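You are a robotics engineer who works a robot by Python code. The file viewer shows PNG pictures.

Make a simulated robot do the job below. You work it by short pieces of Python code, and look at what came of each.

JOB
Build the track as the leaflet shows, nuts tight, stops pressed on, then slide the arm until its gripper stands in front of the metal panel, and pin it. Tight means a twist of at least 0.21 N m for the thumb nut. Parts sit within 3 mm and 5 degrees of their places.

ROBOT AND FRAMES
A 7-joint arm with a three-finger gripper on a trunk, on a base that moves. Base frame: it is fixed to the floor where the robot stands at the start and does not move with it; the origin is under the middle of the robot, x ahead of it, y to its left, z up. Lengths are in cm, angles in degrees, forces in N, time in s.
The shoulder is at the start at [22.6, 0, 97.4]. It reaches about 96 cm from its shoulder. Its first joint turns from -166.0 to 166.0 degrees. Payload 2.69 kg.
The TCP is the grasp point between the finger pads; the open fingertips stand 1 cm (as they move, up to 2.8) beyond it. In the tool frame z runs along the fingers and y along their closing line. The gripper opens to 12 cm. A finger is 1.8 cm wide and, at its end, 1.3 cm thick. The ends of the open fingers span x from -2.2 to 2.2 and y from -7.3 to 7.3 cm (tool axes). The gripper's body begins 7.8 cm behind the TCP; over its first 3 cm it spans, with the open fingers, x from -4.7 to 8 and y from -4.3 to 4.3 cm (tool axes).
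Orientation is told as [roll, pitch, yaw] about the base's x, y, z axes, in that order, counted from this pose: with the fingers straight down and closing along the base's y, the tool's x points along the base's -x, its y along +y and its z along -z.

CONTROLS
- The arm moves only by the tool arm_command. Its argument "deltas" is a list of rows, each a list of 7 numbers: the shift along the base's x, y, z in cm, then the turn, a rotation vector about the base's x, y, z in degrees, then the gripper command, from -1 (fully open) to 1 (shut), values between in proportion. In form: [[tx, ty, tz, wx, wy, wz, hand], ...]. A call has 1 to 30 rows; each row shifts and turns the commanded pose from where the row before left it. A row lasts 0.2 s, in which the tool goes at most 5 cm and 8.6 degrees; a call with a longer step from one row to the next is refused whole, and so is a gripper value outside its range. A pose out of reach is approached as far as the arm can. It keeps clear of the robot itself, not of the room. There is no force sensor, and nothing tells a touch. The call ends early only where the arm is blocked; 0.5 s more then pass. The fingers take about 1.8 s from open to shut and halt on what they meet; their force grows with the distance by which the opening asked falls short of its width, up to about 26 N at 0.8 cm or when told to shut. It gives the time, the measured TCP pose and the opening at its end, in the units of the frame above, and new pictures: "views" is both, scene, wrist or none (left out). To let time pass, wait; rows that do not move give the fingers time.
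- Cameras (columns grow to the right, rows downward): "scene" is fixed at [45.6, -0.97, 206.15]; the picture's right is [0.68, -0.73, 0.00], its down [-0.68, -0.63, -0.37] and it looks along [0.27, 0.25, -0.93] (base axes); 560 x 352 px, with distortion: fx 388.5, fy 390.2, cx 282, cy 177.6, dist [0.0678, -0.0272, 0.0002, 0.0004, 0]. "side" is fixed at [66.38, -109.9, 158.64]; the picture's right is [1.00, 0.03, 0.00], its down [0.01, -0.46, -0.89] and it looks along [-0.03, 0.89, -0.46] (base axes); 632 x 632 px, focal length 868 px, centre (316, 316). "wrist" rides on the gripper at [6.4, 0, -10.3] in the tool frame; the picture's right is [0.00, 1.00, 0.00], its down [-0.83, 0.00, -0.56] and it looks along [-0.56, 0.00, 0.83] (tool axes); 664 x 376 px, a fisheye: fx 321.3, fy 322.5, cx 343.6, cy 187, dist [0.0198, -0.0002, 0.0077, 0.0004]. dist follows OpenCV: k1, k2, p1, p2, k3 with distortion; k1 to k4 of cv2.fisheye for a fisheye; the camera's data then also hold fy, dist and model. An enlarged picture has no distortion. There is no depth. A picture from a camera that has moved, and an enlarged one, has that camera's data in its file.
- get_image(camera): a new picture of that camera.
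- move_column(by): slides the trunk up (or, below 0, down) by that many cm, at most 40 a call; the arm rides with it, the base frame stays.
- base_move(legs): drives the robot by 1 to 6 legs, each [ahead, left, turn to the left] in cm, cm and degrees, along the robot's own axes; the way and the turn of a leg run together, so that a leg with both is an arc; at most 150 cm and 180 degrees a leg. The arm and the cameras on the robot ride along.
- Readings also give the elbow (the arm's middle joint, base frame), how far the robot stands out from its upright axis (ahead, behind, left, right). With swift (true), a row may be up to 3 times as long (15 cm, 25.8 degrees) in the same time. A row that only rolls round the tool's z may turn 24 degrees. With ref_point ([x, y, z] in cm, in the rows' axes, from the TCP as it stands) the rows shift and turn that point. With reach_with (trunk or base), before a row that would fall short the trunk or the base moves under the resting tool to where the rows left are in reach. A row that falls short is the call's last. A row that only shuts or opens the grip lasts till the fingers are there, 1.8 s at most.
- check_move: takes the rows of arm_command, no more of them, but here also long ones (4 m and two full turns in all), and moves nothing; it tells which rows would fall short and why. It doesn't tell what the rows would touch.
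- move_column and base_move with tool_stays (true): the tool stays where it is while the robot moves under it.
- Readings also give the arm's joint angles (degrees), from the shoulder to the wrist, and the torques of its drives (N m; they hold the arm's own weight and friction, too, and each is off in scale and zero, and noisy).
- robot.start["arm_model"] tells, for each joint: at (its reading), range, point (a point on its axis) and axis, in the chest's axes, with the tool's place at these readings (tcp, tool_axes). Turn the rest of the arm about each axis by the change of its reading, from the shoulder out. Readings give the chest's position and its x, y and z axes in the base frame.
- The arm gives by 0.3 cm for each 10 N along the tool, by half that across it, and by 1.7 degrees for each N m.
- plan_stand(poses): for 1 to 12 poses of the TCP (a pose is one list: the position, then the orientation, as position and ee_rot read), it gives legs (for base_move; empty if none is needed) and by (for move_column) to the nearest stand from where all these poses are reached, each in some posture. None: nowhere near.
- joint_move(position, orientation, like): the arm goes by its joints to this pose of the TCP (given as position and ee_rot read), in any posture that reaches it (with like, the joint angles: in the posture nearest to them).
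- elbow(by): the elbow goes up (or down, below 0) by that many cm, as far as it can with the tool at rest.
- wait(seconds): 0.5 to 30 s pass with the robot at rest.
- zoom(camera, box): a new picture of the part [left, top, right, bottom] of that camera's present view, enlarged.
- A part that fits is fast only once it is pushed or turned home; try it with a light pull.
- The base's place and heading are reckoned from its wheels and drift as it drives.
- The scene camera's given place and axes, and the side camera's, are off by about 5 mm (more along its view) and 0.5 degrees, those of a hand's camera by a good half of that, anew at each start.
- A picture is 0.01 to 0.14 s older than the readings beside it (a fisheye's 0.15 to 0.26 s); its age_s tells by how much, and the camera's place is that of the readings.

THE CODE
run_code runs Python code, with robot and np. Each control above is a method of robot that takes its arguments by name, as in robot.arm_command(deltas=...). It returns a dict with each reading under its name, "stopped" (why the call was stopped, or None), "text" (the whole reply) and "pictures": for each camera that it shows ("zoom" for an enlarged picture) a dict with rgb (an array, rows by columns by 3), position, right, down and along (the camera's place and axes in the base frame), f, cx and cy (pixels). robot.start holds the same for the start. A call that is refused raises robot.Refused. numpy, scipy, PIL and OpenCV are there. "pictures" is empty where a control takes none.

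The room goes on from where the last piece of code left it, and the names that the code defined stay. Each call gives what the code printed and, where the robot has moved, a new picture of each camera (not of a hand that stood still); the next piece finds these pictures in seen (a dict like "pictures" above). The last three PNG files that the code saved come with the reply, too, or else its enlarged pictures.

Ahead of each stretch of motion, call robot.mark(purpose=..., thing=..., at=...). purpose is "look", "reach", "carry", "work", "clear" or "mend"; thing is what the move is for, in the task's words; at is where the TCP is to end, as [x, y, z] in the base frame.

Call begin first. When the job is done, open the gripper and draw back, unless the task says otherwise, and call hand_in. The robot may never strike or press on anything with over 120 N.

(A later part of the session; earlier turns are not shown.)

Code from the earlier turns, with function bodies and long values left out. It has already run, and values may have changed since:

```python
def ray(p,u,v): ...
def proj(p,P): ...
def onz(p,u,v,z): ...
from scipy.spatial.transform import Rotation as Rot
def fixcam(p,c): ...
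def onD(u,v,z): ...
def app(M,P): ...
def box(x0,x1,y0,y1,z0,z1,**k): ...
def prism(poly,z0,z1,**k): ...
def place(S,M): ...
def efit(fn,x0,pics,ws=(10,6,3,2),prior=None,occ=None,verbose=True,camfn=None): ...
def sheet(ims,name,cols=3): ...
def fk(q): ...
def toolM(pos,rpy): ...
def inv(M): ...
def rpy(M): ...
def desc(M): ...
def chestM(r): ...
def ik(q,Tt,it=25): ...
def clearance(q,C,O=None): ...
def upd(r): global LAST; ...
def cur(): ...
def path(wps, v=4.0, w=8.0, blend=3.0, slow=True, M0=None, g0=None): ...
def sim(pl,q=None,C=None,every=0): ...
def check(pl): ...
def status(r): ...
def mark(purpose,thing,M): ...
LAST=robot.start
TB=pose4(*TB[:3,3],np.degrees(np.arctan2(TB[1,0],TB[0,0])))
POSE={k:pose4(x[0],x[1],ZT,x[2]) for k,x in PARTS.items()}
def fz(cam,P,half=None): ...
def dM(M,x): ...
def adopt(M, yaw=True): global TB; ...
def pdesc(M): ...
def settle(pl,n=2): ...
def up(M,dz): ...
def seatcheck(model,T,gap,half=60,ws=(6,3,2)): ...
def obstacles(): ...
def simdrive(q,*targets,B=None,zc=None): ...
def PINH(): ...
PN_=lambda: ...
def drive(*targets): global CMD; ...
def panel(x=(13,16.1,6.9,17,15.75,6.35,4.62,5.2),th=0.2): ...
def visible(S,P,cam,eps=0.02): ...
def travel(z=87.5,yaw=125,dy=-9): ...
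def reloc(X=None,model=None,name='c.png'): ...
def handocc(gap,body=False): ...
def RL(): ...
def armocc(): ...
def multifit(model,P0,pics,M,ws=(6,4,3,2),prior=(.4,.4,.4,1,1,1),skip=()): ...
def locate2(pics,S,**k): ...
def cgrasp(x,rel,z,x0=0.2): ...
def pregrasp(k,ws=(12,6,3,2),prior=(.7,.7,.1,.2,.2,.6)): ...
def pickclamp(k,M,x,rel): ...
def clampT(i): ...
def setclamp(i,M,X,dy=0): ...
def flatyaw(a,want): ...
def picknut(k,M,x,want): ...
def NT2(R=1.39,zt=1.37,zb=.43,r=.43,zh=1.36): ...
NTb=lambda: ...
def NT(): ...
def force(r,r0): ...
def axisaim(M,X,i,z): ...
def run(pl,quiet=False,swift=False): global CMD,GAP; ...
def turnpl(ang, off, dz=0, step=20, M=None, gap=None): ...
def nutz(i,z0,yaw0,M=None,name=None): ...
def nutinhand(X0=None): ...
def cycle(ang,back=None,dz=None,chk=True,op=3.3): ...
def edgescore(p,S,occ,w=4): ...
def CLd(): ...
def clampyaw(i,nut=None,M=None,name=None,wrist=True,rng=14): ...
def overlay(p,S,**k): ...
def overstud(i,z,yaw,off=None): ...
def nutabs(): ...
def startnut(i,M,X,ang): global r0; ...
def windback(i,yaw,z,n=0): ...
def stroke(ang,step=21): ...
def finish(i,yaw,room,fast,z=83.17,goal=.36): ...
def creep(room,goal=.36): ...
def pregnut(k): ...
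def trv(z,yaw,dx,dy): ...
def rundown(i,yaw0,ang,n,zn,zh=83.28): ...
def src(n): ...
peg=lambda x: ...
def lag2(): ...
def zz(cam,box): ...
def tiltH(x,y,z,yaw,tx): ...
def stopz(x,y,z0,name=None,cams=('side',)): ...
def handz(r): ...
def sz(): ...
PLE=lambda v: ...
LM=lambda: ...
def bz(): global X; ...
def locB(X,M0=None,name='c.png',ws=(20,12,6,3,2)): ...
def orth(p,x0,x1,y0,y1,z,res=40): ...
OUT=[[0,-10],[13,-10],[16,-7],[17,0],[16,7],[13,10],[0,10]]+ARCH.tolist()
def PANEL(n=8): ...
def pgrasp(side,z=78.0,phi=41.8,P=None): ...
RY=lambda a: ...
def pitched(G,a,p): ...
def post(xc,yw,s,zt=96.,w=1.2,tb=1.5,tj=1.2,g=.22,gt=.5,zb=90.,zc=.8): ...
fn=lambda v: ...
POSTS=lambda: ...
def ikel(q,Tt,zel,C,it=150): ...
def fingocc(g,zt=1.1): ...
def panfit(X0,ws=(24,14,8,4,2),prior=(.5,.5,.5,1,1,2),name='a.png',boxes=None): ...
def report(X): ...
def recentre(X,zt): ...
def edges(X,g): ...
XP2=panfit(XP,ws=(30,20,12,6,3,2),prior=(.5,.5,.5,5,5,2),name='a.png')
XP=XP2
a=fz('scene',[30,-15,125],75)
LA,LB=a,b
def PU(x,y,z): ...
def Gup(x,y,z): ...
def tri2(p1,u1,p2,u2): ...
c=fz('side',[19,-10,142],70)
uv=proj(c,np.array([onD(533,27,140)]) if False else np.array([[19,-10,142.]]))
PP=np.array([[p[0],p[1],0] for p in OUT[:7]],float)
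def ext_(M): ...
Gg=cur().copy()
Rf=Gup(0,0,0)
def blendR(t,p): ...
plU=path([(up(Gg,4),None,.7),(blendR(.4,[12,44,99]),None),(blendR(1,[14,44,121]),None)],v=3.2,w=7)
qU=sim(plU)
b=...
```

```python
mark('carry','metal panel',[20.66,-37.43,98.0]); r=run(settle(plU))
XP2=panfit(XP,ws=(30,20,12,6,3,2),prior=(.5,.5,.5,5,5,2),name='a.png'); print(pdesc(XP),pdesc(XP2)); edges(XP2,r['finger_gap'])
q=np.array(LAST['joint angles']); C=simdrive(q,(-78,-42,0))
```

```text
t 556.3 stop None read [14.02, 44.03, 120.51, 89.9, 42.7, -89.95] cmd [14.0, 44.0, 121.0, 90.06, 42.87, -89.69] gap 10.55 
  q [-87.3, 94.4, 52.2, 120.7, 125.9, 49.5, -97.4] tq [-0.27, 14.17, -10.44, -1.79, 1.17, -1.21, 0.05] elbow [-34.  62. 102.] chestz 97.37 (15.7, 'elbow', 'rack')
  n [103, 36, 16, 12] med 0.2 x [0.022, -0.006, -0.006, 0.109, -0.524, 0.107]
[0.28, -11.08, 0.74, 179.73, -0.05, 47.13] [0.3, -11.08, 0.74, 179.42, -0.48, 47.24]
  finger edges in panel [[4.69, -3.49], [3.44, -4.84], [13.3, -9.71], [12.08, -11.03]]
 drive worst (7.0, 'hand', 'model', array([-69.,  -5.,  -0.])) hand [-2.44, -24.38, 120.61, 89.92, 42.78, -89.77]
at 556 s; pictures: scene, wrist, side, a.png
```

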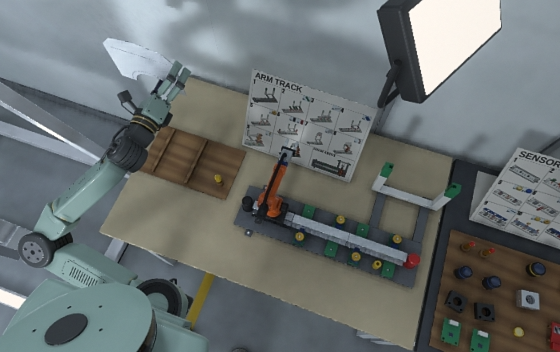

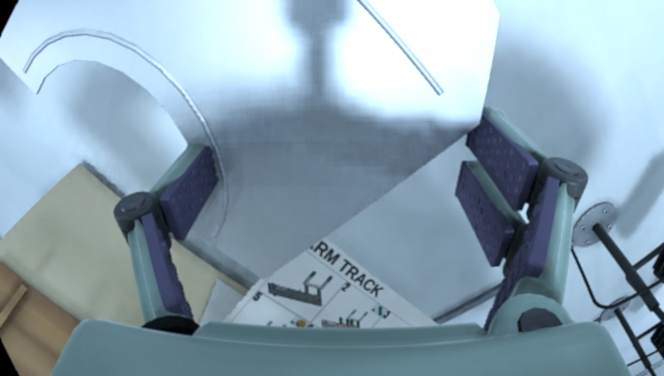

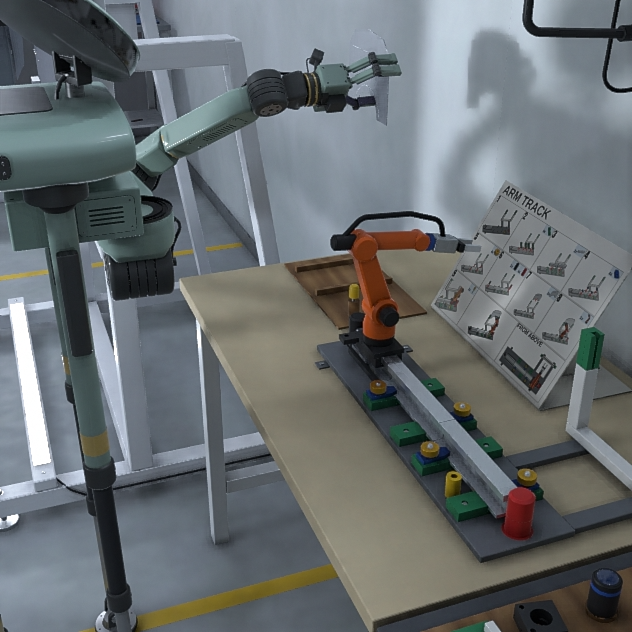

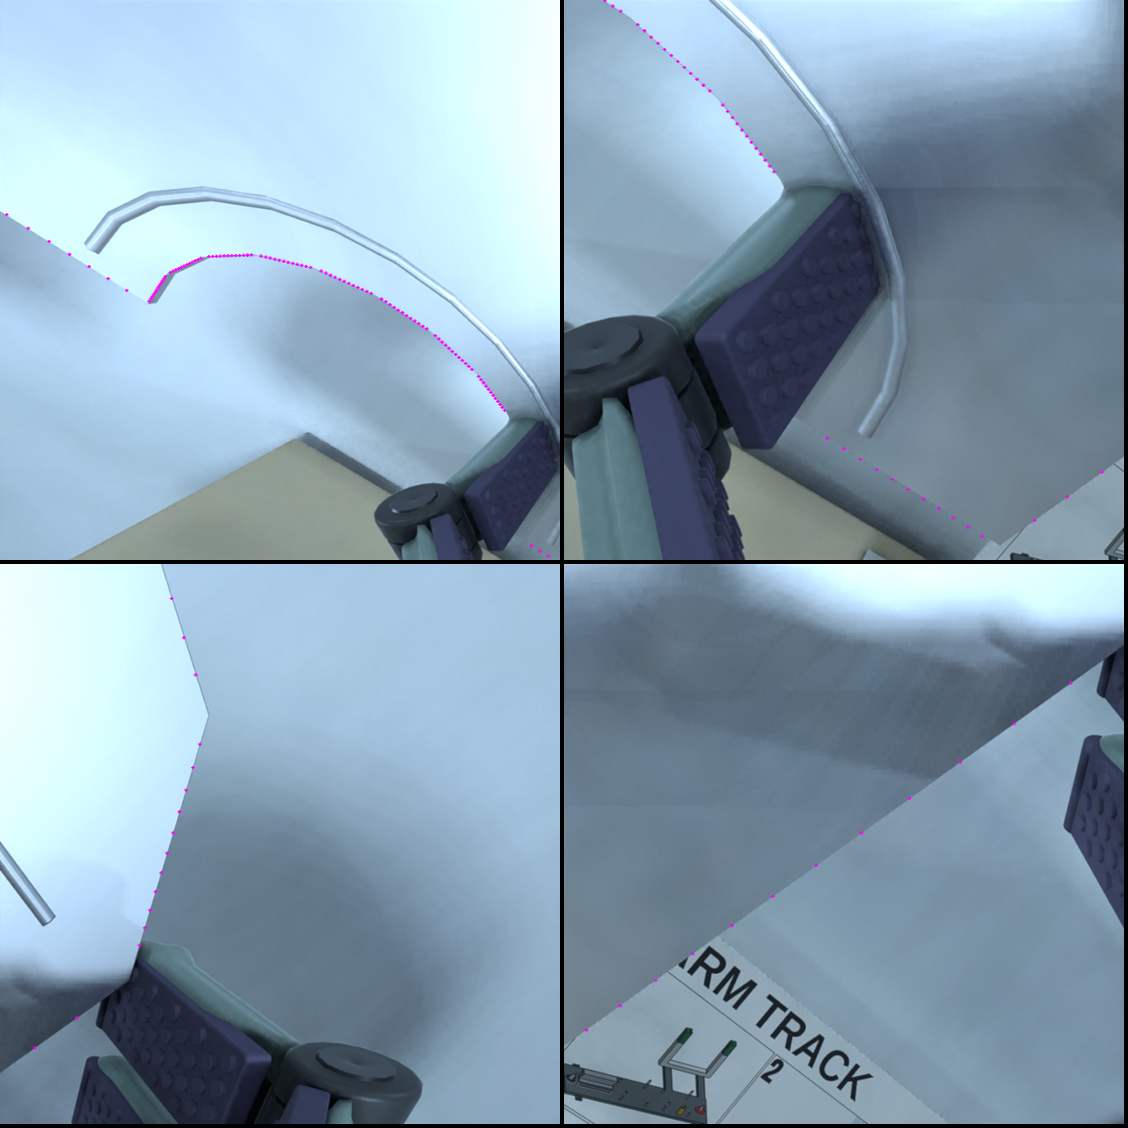

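```python
XP=XP2; drive((-78,-42,0))
XP2=panfit(XP,ws=(20,12,6,3,2),prior=(.5,.5,.5,3,3,2),name=None); print(pdesc(XP2)); XP=XP2
pl=path([(Gup(16,-29.69,102),None),(Gup(21.375,-29.69,97.5),None),(Gup(21.375,-29.69,90),None)]); sim(pl); check(pl)
qU=np.array(LAST['joint angles']); C=TB@chestM(LAST)
for tgt in[(8,-29.69,99),(12,-29.69,100)]:
    Tg=Gup(*tgt); q,e=ikel(np.array([-53,99,91,94,-5,-41,40.]),inv(C)@Tg,104,C); print(qU.round(0),q.round(0),e)
    for t in np.linspace(0,1,7):
        qq=qU+(q-qU)*t; Mq=C@fk(qq)[0]; print('  ',Mq[:3,3].round(0),Mq[:3,2].round(2),*ext_(Mq),clearance(qq,C))
```

```text
base [-78.16 -42.1 ] -0.45 None
 t 562.1 stop None read [-2.15, -24.74, 120.49, 89.9, 42.9, -90.15] cmd [-2.15, -24.74, 121.0, 90.06, 42.87, -90.04] gap 10.55 
  q [-87.3, 94.4, 52.2, 120.7, 125.9, 49.5, -97.4] tq [-0.02, 13.39, -9.95, -2.19, 1.19, -1.4, 0.2] elbow [-51.  -7. 102.] chestz 97.37 (32.8, 'fore', 'model')
  n [106, 40, 16, 11] med 0.27 x [-0.003, 0.002, 0.006, 0.05, 0.127, -0.025]
[0.29, -11.08, 0.74, 179.55, -0.43, 47.21]
 sim rows 12 q [-43.  66.  54.  93. 163.  48. -85.] elbow [-29. -21.  84.] err 3.34 worst (6.3, 'hand', 'posts', 11) end (6.3, 'hand', 'posts')
 check: would fall short: row 9, 10, 11, 12 (row 9: joint 5 at its end (1 is at the shoulder); short by 2.8 cm and 0.0 degrees; another posture of the arm reaches the last pose; with reach_with the robot looks for a place from which the rows are in reach)
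[-87.  94.  52. 121. 126.  50. -97.] [-70. 100.  79. 123. -16. -55.  46.] 3.6264741586729697e-13
   [ -2. -25. 121.] [ 1. -0. -0.] [ -1. -27. 113.] [ -1.  -7. 130.] (32.8, 'fore', 'model')
   [ -2. -37. 118.] [ 0.9  -0.44 -0.04] [ -2. -40. 110.] [  7. -21. 127.] (31.5, 'fore', 'model')
   [ -4. -45. 119.] [ 0.72 -0.68  0.11] [ -6. -47. 111.] [ 10. -33. 129.] (30.5, 'fore', 'model')
   [ -4. -48. 122.] [ 0.64 -0.7   0.32] [ -7. -51. 114.] [ 11. -35. 131.] (29.7, 'fore', 'model')
   [ -1. -46. 122.] [ 0.73 -0.52  0.45] [ -4. -50. 115.] [ 13. -30. 131.] (29.2, 'fore', 'model')
   [  4. -42. 117.] [ 0.9  -0.25  0.35] [  3. -45. 109.] [ 13. -24. 125.] (25.4, 'hand', 'posts')
   [  7. -37. 107.] [1.   0.01 0.01] [  8. -40.  99.] [  8. -20. 116.] (21.4, 'hand', 'posts')
[-87.  94.  52. 121. 126.  50. -97.] [-65. 100.  80. 115. -17. -52.  48.] 1.5617033592193318e-13
   [ -2. -25. 121.] [ 1. -0. -0.] [ -1. -27. 113.] [ -1.  -7. 130.] (32.8, 'fore', 'model')
   [ -1. -37. 118.] [ 0.9  -0.43 -0.04] [ -2. -40. 110.] [  7. -20. 128.] (31.1, 'fore', 'model')
   [ -3. -44. 119.] [ 0.73 -0.67  0.1 ] [ -4. -47. 111.] [ 11. -32. 129.] (29.7, 'fore', 'model')
   [ -2. -47. 122.] [ 0.66 -0.68  0.32] [ -5. -50. 115.] [ 13. -34. 132.] (28.7, 'fore', 'model')
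   [  2. -45. 123.] [ 0.74 -0.51  0.44] [ -1. -49. 116.] [ 15. -30. 131.] (28.1, 'fore', 'model')
   [  8. -41. 118.] [ 0.91 -0.25  0.34] [  6. -45. 109.] [ 16. -24. 126.] (23.1, 'hand', 'posts')
   [ 11. -37. 108.] [1.   0.01 0.01] [ 12. -40. 100.] [ 12. -20. 117.] (18.0, 'hand', 'posts')
at 562 s; pictures: scene, wrist, side, 1298_zoom.png, 1299_zoom.png, 1300_zoom.png
```

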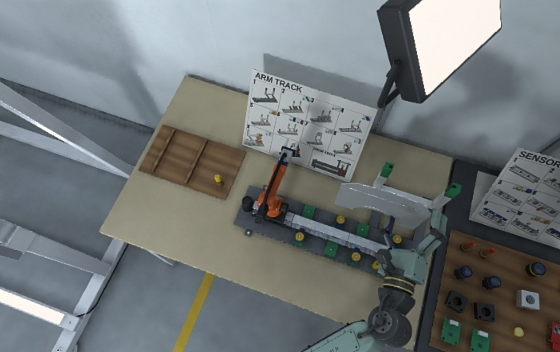

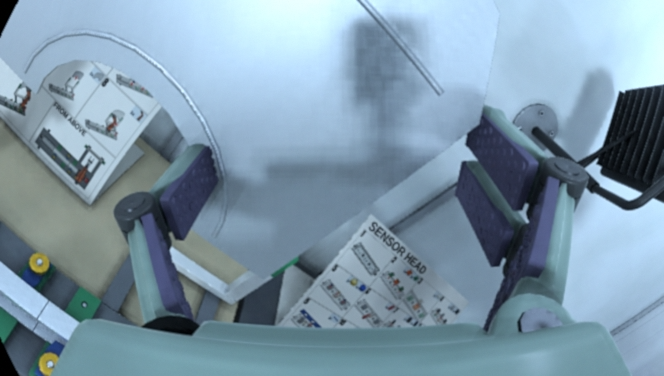

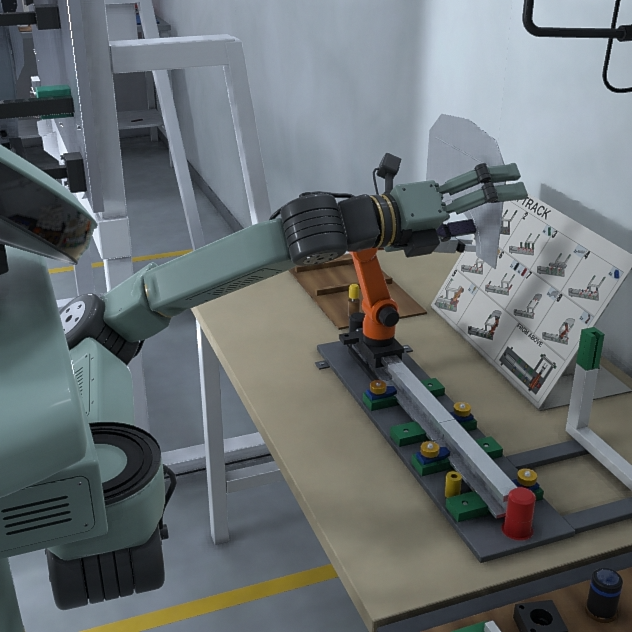

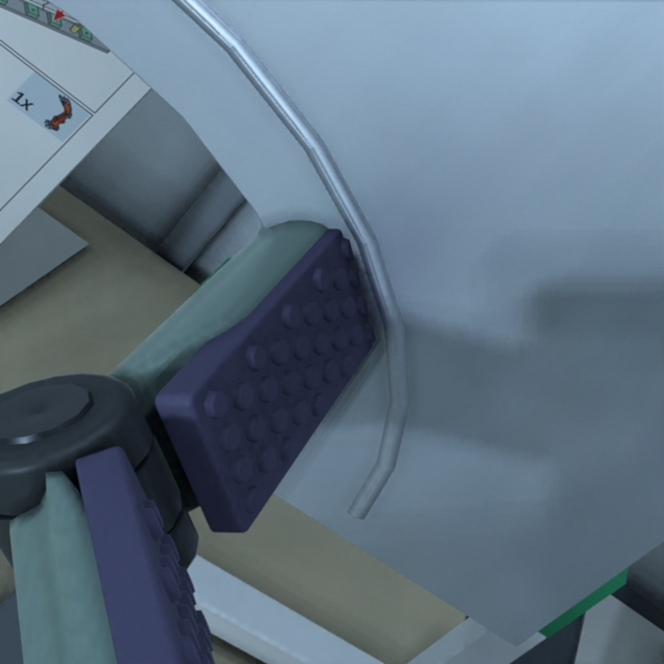

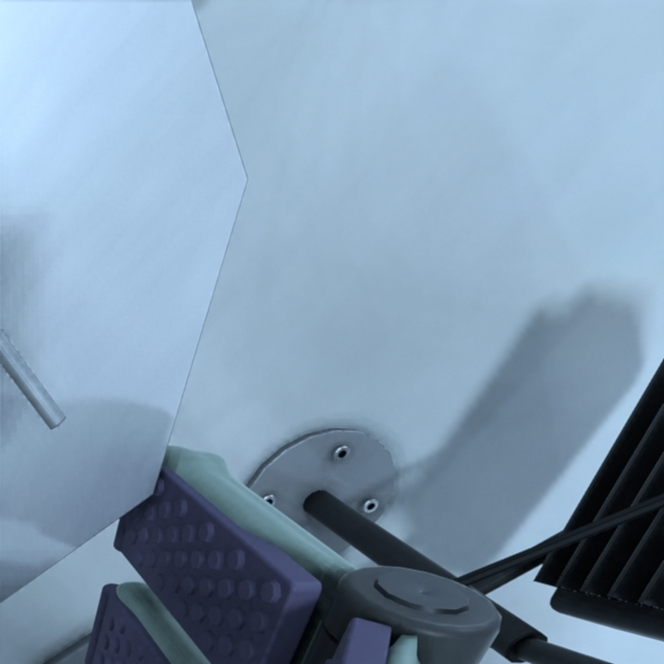

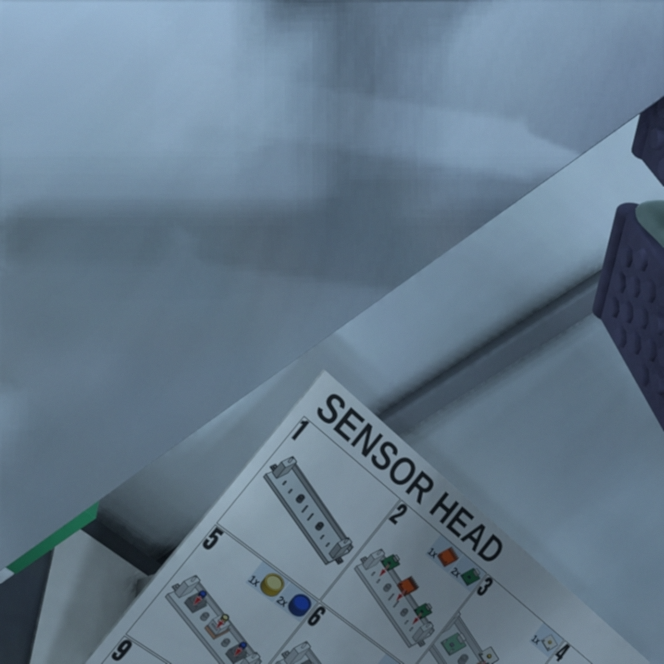

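```python
pl=path([(Gup(0,-24,103),None)],v=3.5); qS=sim(pl); check(pl)
Tg=Gup(12,-29.69,100); qT,e=ikel(np.array([-53,99,91,94,-5,-41,40.]),inv(C)@Tg,104,C); print(qS.round(0),qT.round(0),e)
for t in np.linspace(0,1,7):
    qq=qS+(qT-qS)*t; Mq=C@fk(qq)[0]; print('  ',Mq[:3,3].round(0),Mq[:3,2].round(2),*ext_(Mq),clearance(qq,C))
B=inv(TB)@Tg; print(np.abs(toolM(B[:3,3],rpy(B))-B).max())
mark('carry','metal panel',Gup(21.375,-29.69,90.07)); run(pl)
r=upd(robot.joint_move(position=B[:3,3].round(3).tolist(),orientation=np.round(rpy(B),3).tolist(),like=qT.round(1).tolist())); CMD=B.copy(); print(r['stopped']); status(r)
```

```text
sim rows 6 q [ -81.   86.   63.  133.  149.   58. -110.] elbow [-46.  -7.  96.] err 0.01 worst (30.9, 'fore', 'model', 5) end (30.9, 'fore', 'model')
 check: every row is in reach
[ -81.   86.   63.  133.  149.   58. -110.] [-65. 100.  80. 115. -17. -52.  48.] 1.5617033592193318e-13
   [ -1. -32. 111.] [1.   0.01 0.01] [ -0. -34. 103.] [ -0. -14. 120.] (30.9, 'fore', 'model')
   [ -1. -43. 107.] [ 0.88 -0.44 -0.15] [ -2. -46.  99.] [  8. -27. 116.] (29.0, 'hand', 'posts')
   [ -4. -51. 108.] [ 0.67 -0.74 -0.06] [ -5. -54. 100.] [ 10. -39. 118.] (29.0, 'hand', 'posts')
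   [ -4. -53. 114.] [ 0.58 -0.79  0.19] [ -7. -56. 106.] [ 12. -43. 124.] (28.5, 'fore', 'model')
   [  0. -50. 118.] [ 0.68 -0.62  0.39] [ -2. -54. 111.] [ 15. -37. 127.] (28.1, 'hand', 'posts')
   [  7. -44. 116.] [ 0.89 -0.32  0.34] [  5. -48. 108.] [ 16. -27. 124.] (22.7, 'hand', 'posts')
   [ 11. -37. 108.] [1.   0.01 0.01] [ 12. -40. 100.] [ 12. -20. 117.] (18.0, 'hand', 'posts')
4.996003610813204e-16
 t 563.6 stop None read [-0.68, -31.9, 110.45, 90.0, 42.5, -89.45] cmd [-0.74, -31.75, 110.93, 90.59, 42.78, -89.15] gap 10.55 
  q [-80.1, 84.9, 62.5, 132.6, 149.1, 58.6, -109.5] tq [0.66, 12.51, -9.94, -0.3, 1.6, -0.86, 0.17] elbow [-46.  -8.  95.] chestz 97.32 (30.8, 'hand', 'posts')
Traceback (most recent call last):
  File "code160", line 7, in <module>
    r=upd(robot.joint_move(position=B[:3,3].round(3).tolist(),orientation=np.round(rpy(B),3).tolist(),like=qT.round(1).tolist())); CMD=B.copy(); print(r['stopped']); status(r)
          ~~~~~~~~~~~~~~~~^^^^^^^^^^^^^^^^^^^^^^^^^^^^^^^^^^^^^^^^^^^^^^^^^^^^^^^^^^^^^^^^^^^^^^^^^^^^^^^^^^^^^^^^^^^^^^^^^^^^^^
Refused: it found no way there; nothing moved
at 564 s; pictures: scene, wrist, side
```

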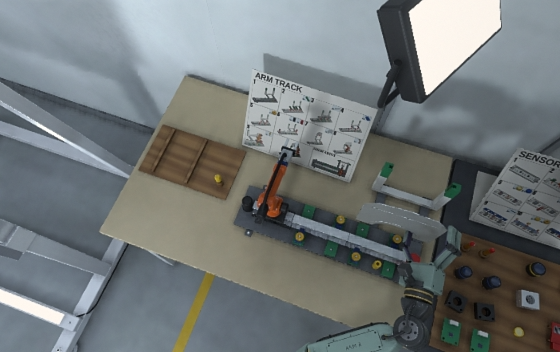

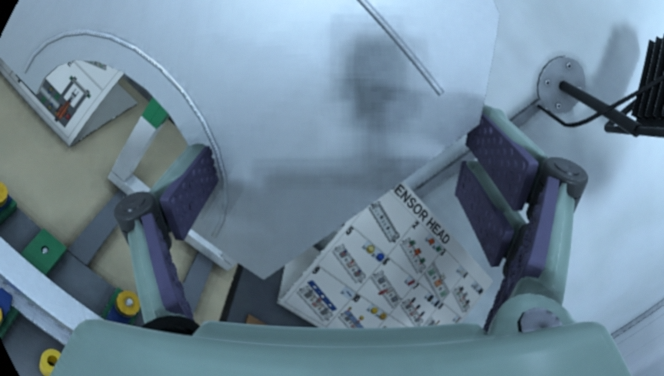

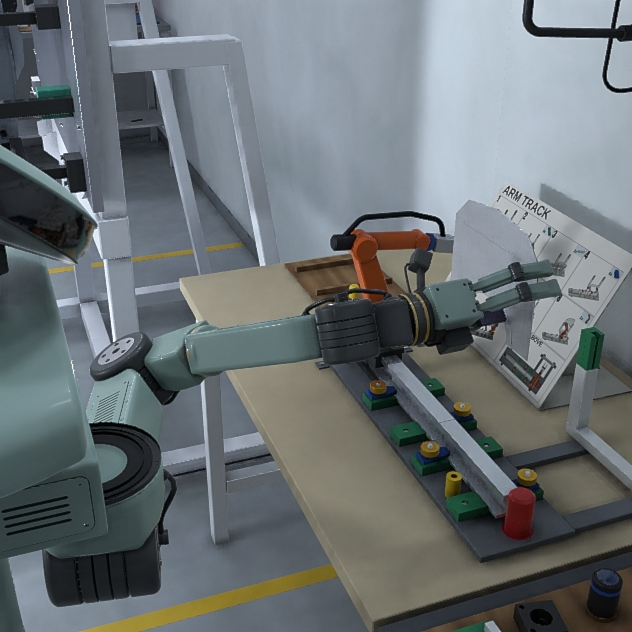

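```python
qS=np.array(LAST['joint angles']); C=TB@chestM(LAST)
def dev(qS,qT):
    a=(C@fk(qS)[0])[:3,3]; b=(C@fk(qT)[0])[:3,3]; w=0; lo=999; mx=[]; 
    for t in np.linspace(0,1,25):
        Mq=C@fk(qS+(qT-qS)*t)[0]; p=Mq[:3,3]; s=np.clip((p-a)@(b-a)/((b-a)@(b-a)),0,1); w=max(w,np.linalg.norm(p-a-s*(b-a))); lo=min(lo,p[2]); mx.append(np.r_[ext_(Mq)])
    mx=np.array(mx); return round(w,1),round(lo-min(a[2],b[2]),1),mx[:,:3].min(0),mx[:,3:].max(0)
for tgt in[(12,-29.69,100),(16,-29.69,102),(16,-33,103),(14,-35,103),(19,-29.69,104)]:
  for zel in(104,98,92):
    Tg=Gup(*tgt); qT,e=ikel(np.array([-53,99,91,94,-5,-41,40.]),inv(C)@Tg,zel,C); print(tgt,zel,qT.round(0),dev(qS,qT))
```

```text
(12, -29.69, 100) 104 [-65. 100.  80. 115. -17. -52.  48.] (np.float64(21.7), np.float64(-1.6), array([ -7., -56.,  98.]), array([ 16., -14., 127.]))
(12, -29.69, 100) 98 [-63.  90.  73. 115. -18. -55.  61.] (np.float64(21.8), np.float64(-0.7), array([ -8., -56.,  99.]), array([ 16., -14., 129.]))
(12, -29.69, 100) 92 [-59.  80.  66. 115. -17. -59.  73.] (np.float64(22.2), np.float64(0.0), array([ -9., -55., 100.]), array([ 15., -14., 132.]))
(16, -29.69, 102) 104 [-60. 100.  79. 106. -20. -49.  53.] (np.float64(20.7), np.float64(-3.4), array([ -4., -56.,  98.]), array([ 20., -14., 128.]))
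(16, -29.69, 102) 98 [-57.  90.  71. 106. -20. -53.  66.] (np.float64(21.0), np.float64(-2.3), array([ -6., -55.,  99.]), array([ 19., -14., 131.]))
(16, -29.69, 102) 92 [-53.  80.  62. 106. -19. -57.  79.] (np.float64(21.9), np.float64(-1.3), array([ -7., -54., 100.]), array([ 18., -14., 134.]))
(16, -33, 103) 104 [-56. 100.  77. 106. -20. -54.  54.] (np.float64(21.2), np.float64(-3.4), array([ -5., -58.,  99.]), array([ 20., -14., 129.]))
(16, -33, 103) 98 [-53.  90.  69. 106. -19. -57.  67.] (np.float64(21.8), np.float64(-2.4), array([ -7., -57., 100.]), array([ 19., -14., 132.]))
(16, -33, 103) 92 [-48.  79.  60. 106. -17. -61.  79.] (np.float64(23.0), np.float64(-1.5), array([ -8., -56., 101.]), array([ 17., -14., 135.]))
(14, -35, 103) 104 [-56. 100.  76. 110. -20. -58.  54.] (np.float64(21.7), np.float64(-3.2), array([ -7., -59.,  99.]), array([ 18., -14., 130.]))
(14, -35, 103) 98 [-52.  90.  69. 110. -18. -62.  65.] (np.float64(22.5), np.float64(-2.2), array([ -8., -58., 100.]), array([ 17., -14., 133.]))
(14, -35, 103) 92 [-48.  80.  60. 110. -16. -65.  78.] (np.float64(23.8), np.float64(-1.4), array([-10., -57., 101.]), array([ 16., -14., 135.]))
(19, -29.69, 104) 104 [-56. 100.  77.  99. -22. -47.  58.] (np.float64(19.9), np.float64(-3.7), array([ -3., -55.,  99.]), array([ 22., -14., 129.]))
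(19, -29.69, 104) 98 [-53.  90.  68.  99. -22. -51.  71.] (np.float64(20.5), np.float64(-2.4), array([ -4., -54., 100.]), array([ 21., -14., 133.]))
(19, -29.69, 104) 92 [-47.  79.  57.  99. -20. -55.  85.] (np.float64(22.0), np.float64(-1.3), array([ -6., -54., 101.]), array([ 20., -14., 136.]))
at 564 s; pictures: none, as the robot has not moved
```

```python
for dzc in(-14,-19,-24):
    q=qS.copy()
    for s in np.linspace(0,1,12)[1:]:
        Cc=up(C,dzc*s); q,e=ik(q,inv(Cc)@cur())
    print(dzc,q.round(0),app(Cc,np.array(fk(q)[1])[3]).round(0))
    pl=path([(Gup(17,-29.69,100),None),(Gup(21.375,-29.69,97.5),None)]); q=sim(pl,q,Cc)
    pl=path([(Gup(21.375,-29.69,90),None)],M0=pl[-1][0],v=1); q=sim(pl,q,Cc)
    pl=path([(Gup(15,-29.69,90),None)],M0=pl[-1][0],v=1); q=sim(pl,q,Cc)
```

```text
-14 [ -77.  101.   49.  118.  129.   59. -104.] [-45.  -9.  92.]
 sim rows 8 q [ -49.  100.   67.   87.  148.   47. -106.] elbow [-29. -18.  91.] err 0.0 worst (8.5, 'hand', 'posts', 7) end (8.5, 'hand', 'posts')
 sim rows 10 q [ -51.   92.   70.   93.  158.   48. -111.] elbow [-30. -17.  85.] err 0.01 worst (6.9, 'hand', 'posts', 9) end (6.9, 'hand', 'posts')
 sim rows 8 q [ -58.   91.   69.  107.  157.   54. -112.] elbow [-33. -14.  85.] err 0.01 worst (7.3, 'hand', 'posts', 0) end (13.3, 'hand', 'posts')
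-19 [ -76.  106.   46.  112.  123.   60. -100.] [-44. -10.  90.]
 sim rows 8 q [ -48.  106.   66.   81.  141.   47. -102.] elbow [-30. -19.  89.] err 0.0 worst (8.5, 'hand', 'posts', 7) end (8.5, 'hand', 'posts')
 sim rows 10 q [ -50.   98.   69.   89.  151.   47. -108.] elbow [-30. -17.  84.] err 0.01 worst (6.9, 'hand', 'posts', 9) end (6.9, 'hand', 'posts')
 sim rows 8 q [ -57.   97.   66.  103.  151.   54. -111.] elbow [-33. -14.  84.] err 0.01 worst (7.3, 'hand', 'posts', 0) end (13.3, 'hand', 'posts')
-24 [-74. 111.  43. 104. 118.  60. -96.] [-44. -11.  88.]
 sim rows 8 q [-45. 111.  65.  74. 134.  46. -96.] elbow [-30. -21.  87.] err 0.0 worst (8.5, 'hand', 'posts', 7) end (8.5, 'hand', 'posts')
 sim rows 10 q [ -49.  104.   67.   84.  144.   47. -105.] elbow [-30. -18.  83.] err 0.01 worst (6.9, 'hand', 'posts', 9) end (6.9, 'hand', 'posts')
 sim rows 8 q [ -57.  103.   64.   98.  144.   53. -108.] elbow [-33. -15.  83.] err 0.01 worst (7.3, 'hand', 'posts', 0) end (13.3, 'hand', 'posts')
at 564 s; pictures: none, as the robot has not moved
```

```python
mark('carry','metal panel',Gup(21.375,-29.69,90.07))
r=upd(robot.move_column(by=-18,tool_stays=True)); print(r['stopped'],r['text'][:300]); status(r)
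R=toolM(r['position'],r['ee_rot']); print(desc(TB@R),desc(cur()))
pl=path([(Gup(17,-29.69,100),None),(Gup(21.375,-29.69,97.5),None),(Gup(21.375,-29.69,90),None)]); sim(pl); check(pl)
```

```text
None time_s: 567.1
position: [88.66, -15.84, 111.05]
ee_rot: [90.5, 42.5, -69.1]
finger_gap: 10.55
joint angles: [-76.3, 104.7, 46.8, 113.6, 124.9, 59.1, -101.7]
joint torques: [-0.16, 13.08, -9.3, -2.75, 1.47, -1.12, 0.07]
elbow: [39.93, -10.39, 90.83]
trunk travel left (down, up): [-37.0, 24.3]
robot x
 t 567.1 stop None read [-0.7, -31.81, 110.56, 90.5, 42.5, -89.25] cmd [-0.74, -31.75, 110.93, 90.59, 42.78, -89.15] gap 10.55 
  q [-76.3, 104.7, 46.8, 113.6, 124.9, 59.1, -101.7] tq [-0.16, 13.08, -9.3, -2.75, 1.47, -1.12, 0.07] elbow [-45. -10.  90.] chestz 79.45 (30.8, 'hand', 'posts')
[-0.7, -31.81, 110.56, 90.5, 42.5, -89.25] [-0.74, -31.75, 110.93, 90.59, 42.78, -89.15]
 sim rows 10 q [ -50.   97.   69.   90.  153.   47. -109.] elbow [-30. -17.  85.] err 0.0 worst (6.9, 'hand', 'posts', 9) end (6.9, 'hand', 'posts')
 check: every row is in reach
at 567 s; pictures: scene, wrist, side
```

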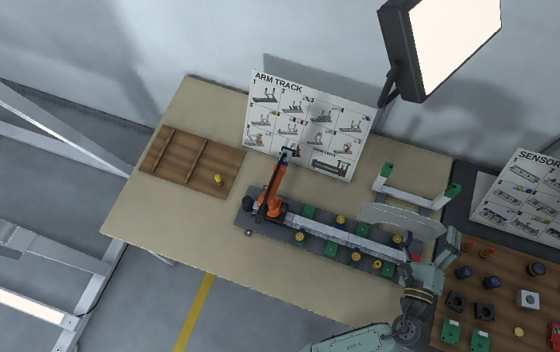

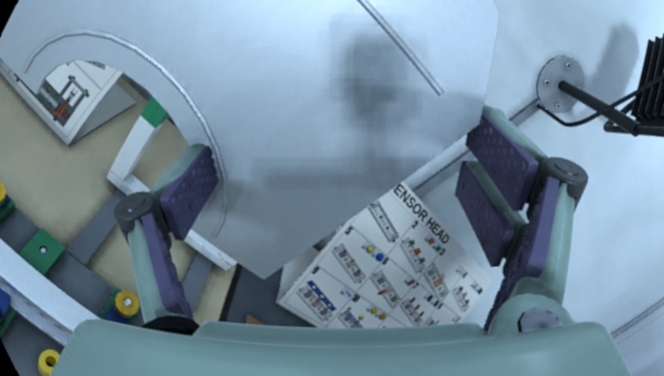

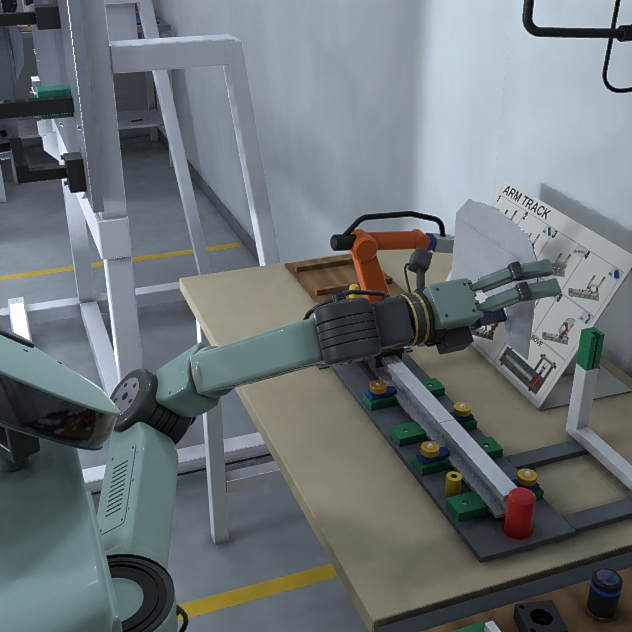

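```python
def PANEL3(n=12):
    S=[prism(OUT,-.2,0,e='tb',n=n)]; return S
def worldpan(P0,M0,ws=(30,18,10,5,3),prior=(1,1,1,1,1,1),name='b.png',cams=('side','scene')):
    c=app(P0,[8,0,0]); pics=[]
    if 'side' in cams: pics.append(fz('side',c,95) if c[0]<10 else fz('side',app(P0,[5,8,0]),50))
    pics+= [fz('scene',app(P0,[6,7,0]),32),fz('scene',app(P0,[6,-7,0]),32)]
    occ=place(fingocc(LAST['finger_gap'],1.9)+[box(-5,9,-5,5,-30,-7,occ=1)],M0)+[dict(s,occ=1) for s in POSTS()]
    fn=lambda x: place(PANEL(14),dM(P0,x))
    x=efit(fn,np.zeros(6),pics,ws=ws,occ=occ,prior=np.array(prior)); P=dM(P0,x)
    if name: sheet([overlay(p,fn(x)+POSTS(),crop=False,size=560,occ=occ[:-6]) for p in pics],name,3)
    return P
def pinfo(P):
    print('  corners L',app(P,[0,10,-.1]).round(2),'R',app(P,[0,-10,-.1]).round(2),'shoulder L',app(P,[13,10,-.1]).round(2),'R',app(P,[13,-10,-.1]).round(2))
print(dM(np.eye(4),[1,0,0,0,0,10]).round(2)[:3], dM(PU(0,0,0),[1,0,0,0,0,0])[:3,3])
P=worldpan(cur()@XP,cur()); pinfo(P); pinfo(cur()@XP)
```

```text
[[ 0.98 -0.17  0.    1.  ]
 [ 0.17  0.98  0.    0.  ]
 [ 0.    0.    1.    0.  ]] [1. 0. 0.]
  n [77, 105, 78] med 0.55 x [0.089, -0.128, 0.048, -1.684, -1.054, 0.053]
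  corners L [  0.18 -14.13 102.76] R [  0.2  -34.12 103.34] shoulder L [ -0.06 -13.75 115.75] R [ -0.04 -33.74 116.34]
  corners L [  0.1 -14.  103. ] R [  0.1 -34.  103. ] shoulder L [  0.1 -14.  116. ] R [  0.1 -34.  116. ]
at 567 s; pictures: b.png
```

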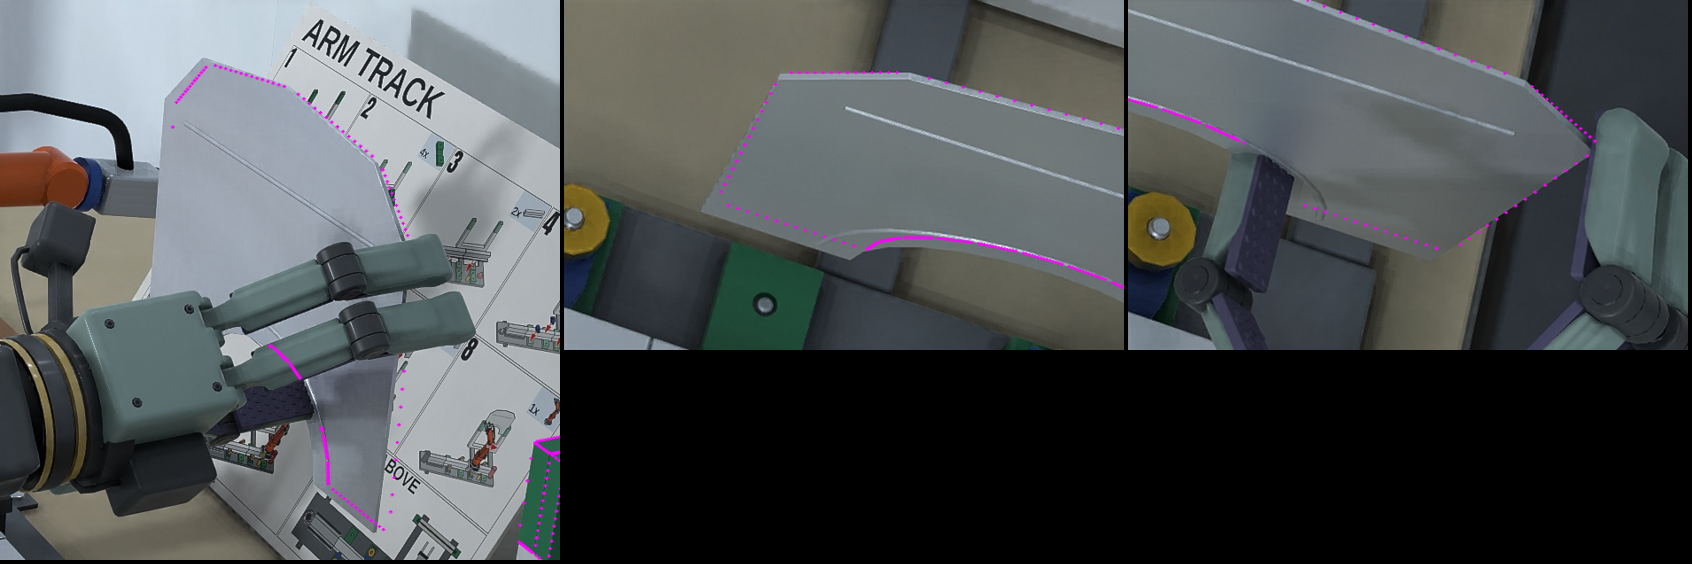

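```python
def worldpan(P0,M0,span=.5,prior=(.5,.5,.5,.3,.3,.3),name='b.png',ws=(12,7,4,2)):
    c=app(P0,[8,0,0]); pics=[fz('side',c,95) if c[0]<10 else fz('side',app(P0,[2,9,0]),36)]
    pics+= [fz('scene',app(P0,[6,7,0]),32),fz('scene',app(P0,[6,-7,0]),32)]
    occ=place(fingocc(LAST['finger_gap'],1.9)+[box(-5,9,-5,5,-30,-7,occ=1),box(-2.4,2.4,3,7.2,-8,2,occ=1),box(-1.2,1.2,-7.2,-3,-8,2,occ=1)],M0); oc=occ+[dict(s,occ=1) for s in POSTS()]
    best=None
    for dx in((-span,0,span) if span else (0,)):
      for dy in((-span,0,span) if span else (0,)):
        Q=dM(P0,[dx,dy,0,0,0,0]); fn=lambda x: place(PANEL(14),dM(Q,x))
        x=efit(fn,np.zeros(6),pics,ws=ws,occ=oc,prior=np.array(prior),verbose=False); sc=np.concatenate([edgescore(p,fn(x),oc) for p in pics]).mean()
        if best is None or sc<best[0]: best=(sc,dM(Q,x))
    P=best[1]; print('  score',round(best[0],2))
    if name: sheet([overlay(p,place(PANEL(14),P)+POSTS(),crop=False,size=560,occ=occ) for p in pics],name,3)
    return P
P=worldpan(cur()@XP,cur()); pinfo(P)
```

```text
score 0.48
  corners L [ -0.47 -13.7  103.19] R [ -0.22 -33.7  103.23] shoulder L [ -0.48 -13.67 116.19] R [ -0.23 -33.67 116.23]
at 567 s; pictures: b.png
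```

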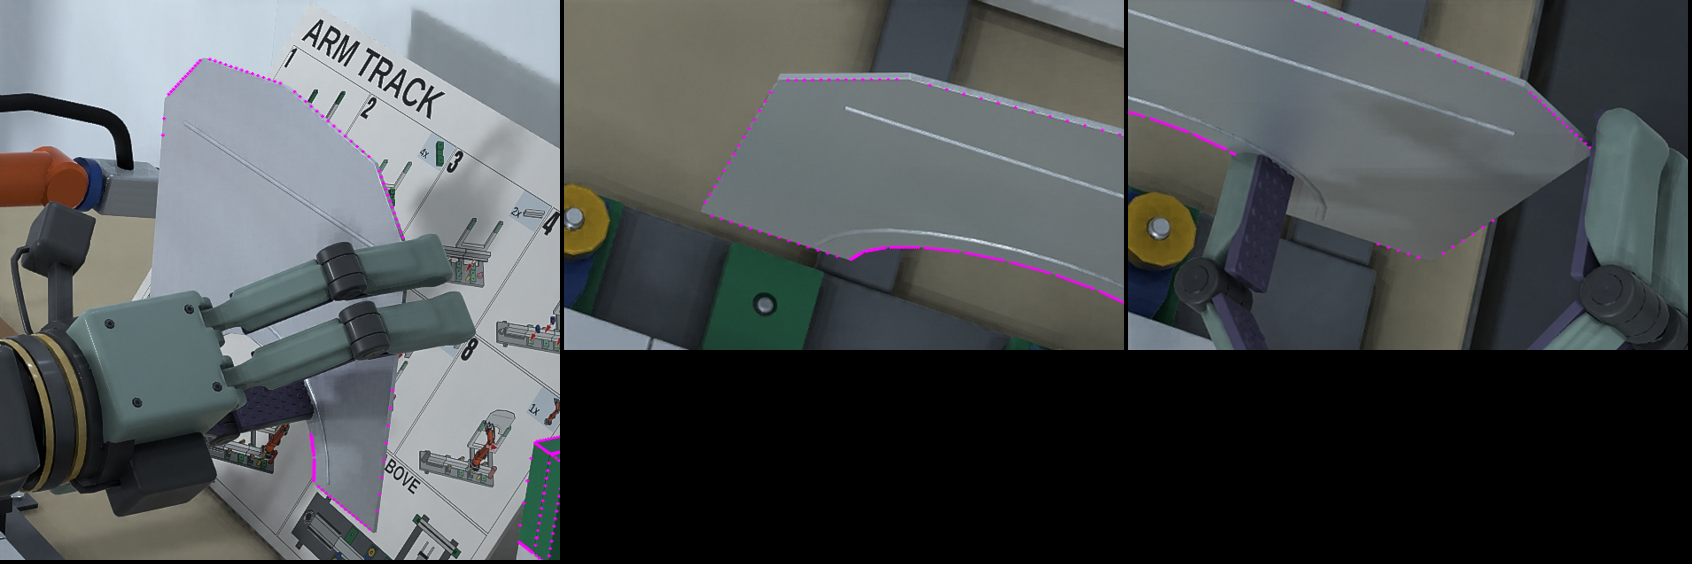

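```python
M=P@inv(XP); print(desc(M),desc(cur())); adopt(M); print(desc(cur()))
pl=settle(path([(Gup(17.5,-29.69,99.3),None),(Gup(21.375,-29.69,97.2),None,.5)],v=3.5)); sim(pl)
mark('carry','metal panel',Gup(21.375,-29.69,90.07)); r0=run(pl)
XP2=panfit(XP,ws=(12,6,3,2),prior=(.3,.3,.3,1,1,1),name='a.png'); print(pdesc(XP2)); XP=XP2
P=worldpan(cur()@XP,cur(),span=.25); pinfo(P)
```

```text
[-1.1, -31.44, 111.15, 90.64, 42.67, -88.41] [-0.74, -31.75, 110.93, 90.59, 42.78, -89.15]
[-1.1, -31.44, 111.15, 90.59, 42.78, -88.44]
 sim rows 18 q [ -47.  104.   67.   82.  143.   46. -103.] elbow [-30. -19.  89.] err 0.0 worst (8.4, 'hand', 'posts', 15) end (8.4, 'hand', 'posts')
 t 570.8 stop None read [20.67, -37.52, 104.74, 90.3, 42.7, -89.25] cmd [20.63, -37.44, 105.13, 90.59, 42.78, -89.15] gap 10.55 
  q [-46.9, 103.4, 66.0, 82.8, 143.4, 47.1, -102.3] tq [0.17, 19.35, -11.26, 0.08, 1.32, -1.18, 0.08] elbow [-29. -19.  89.] chestz 79.38 (8.2, 'hand', 'posts')
  n [106, 40, 16, 12] med 0.25 x [0.001, -0.012, 0.013, -0.117, 0.086, 0.048]
[0.3, -11.09, 0.75, 179.53, -0.29, 47.26]
  score 0.26
  corners L [ 21.11 -19.7   97.49] R [ 21.07 -39.7   97.4 ] shoulder L [ 21.3  -19.76 110.49] R [ 21.26 -39.76 110.4 ]
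at 571 s; pictures: scene, wrist, side, a.png, b.png
```

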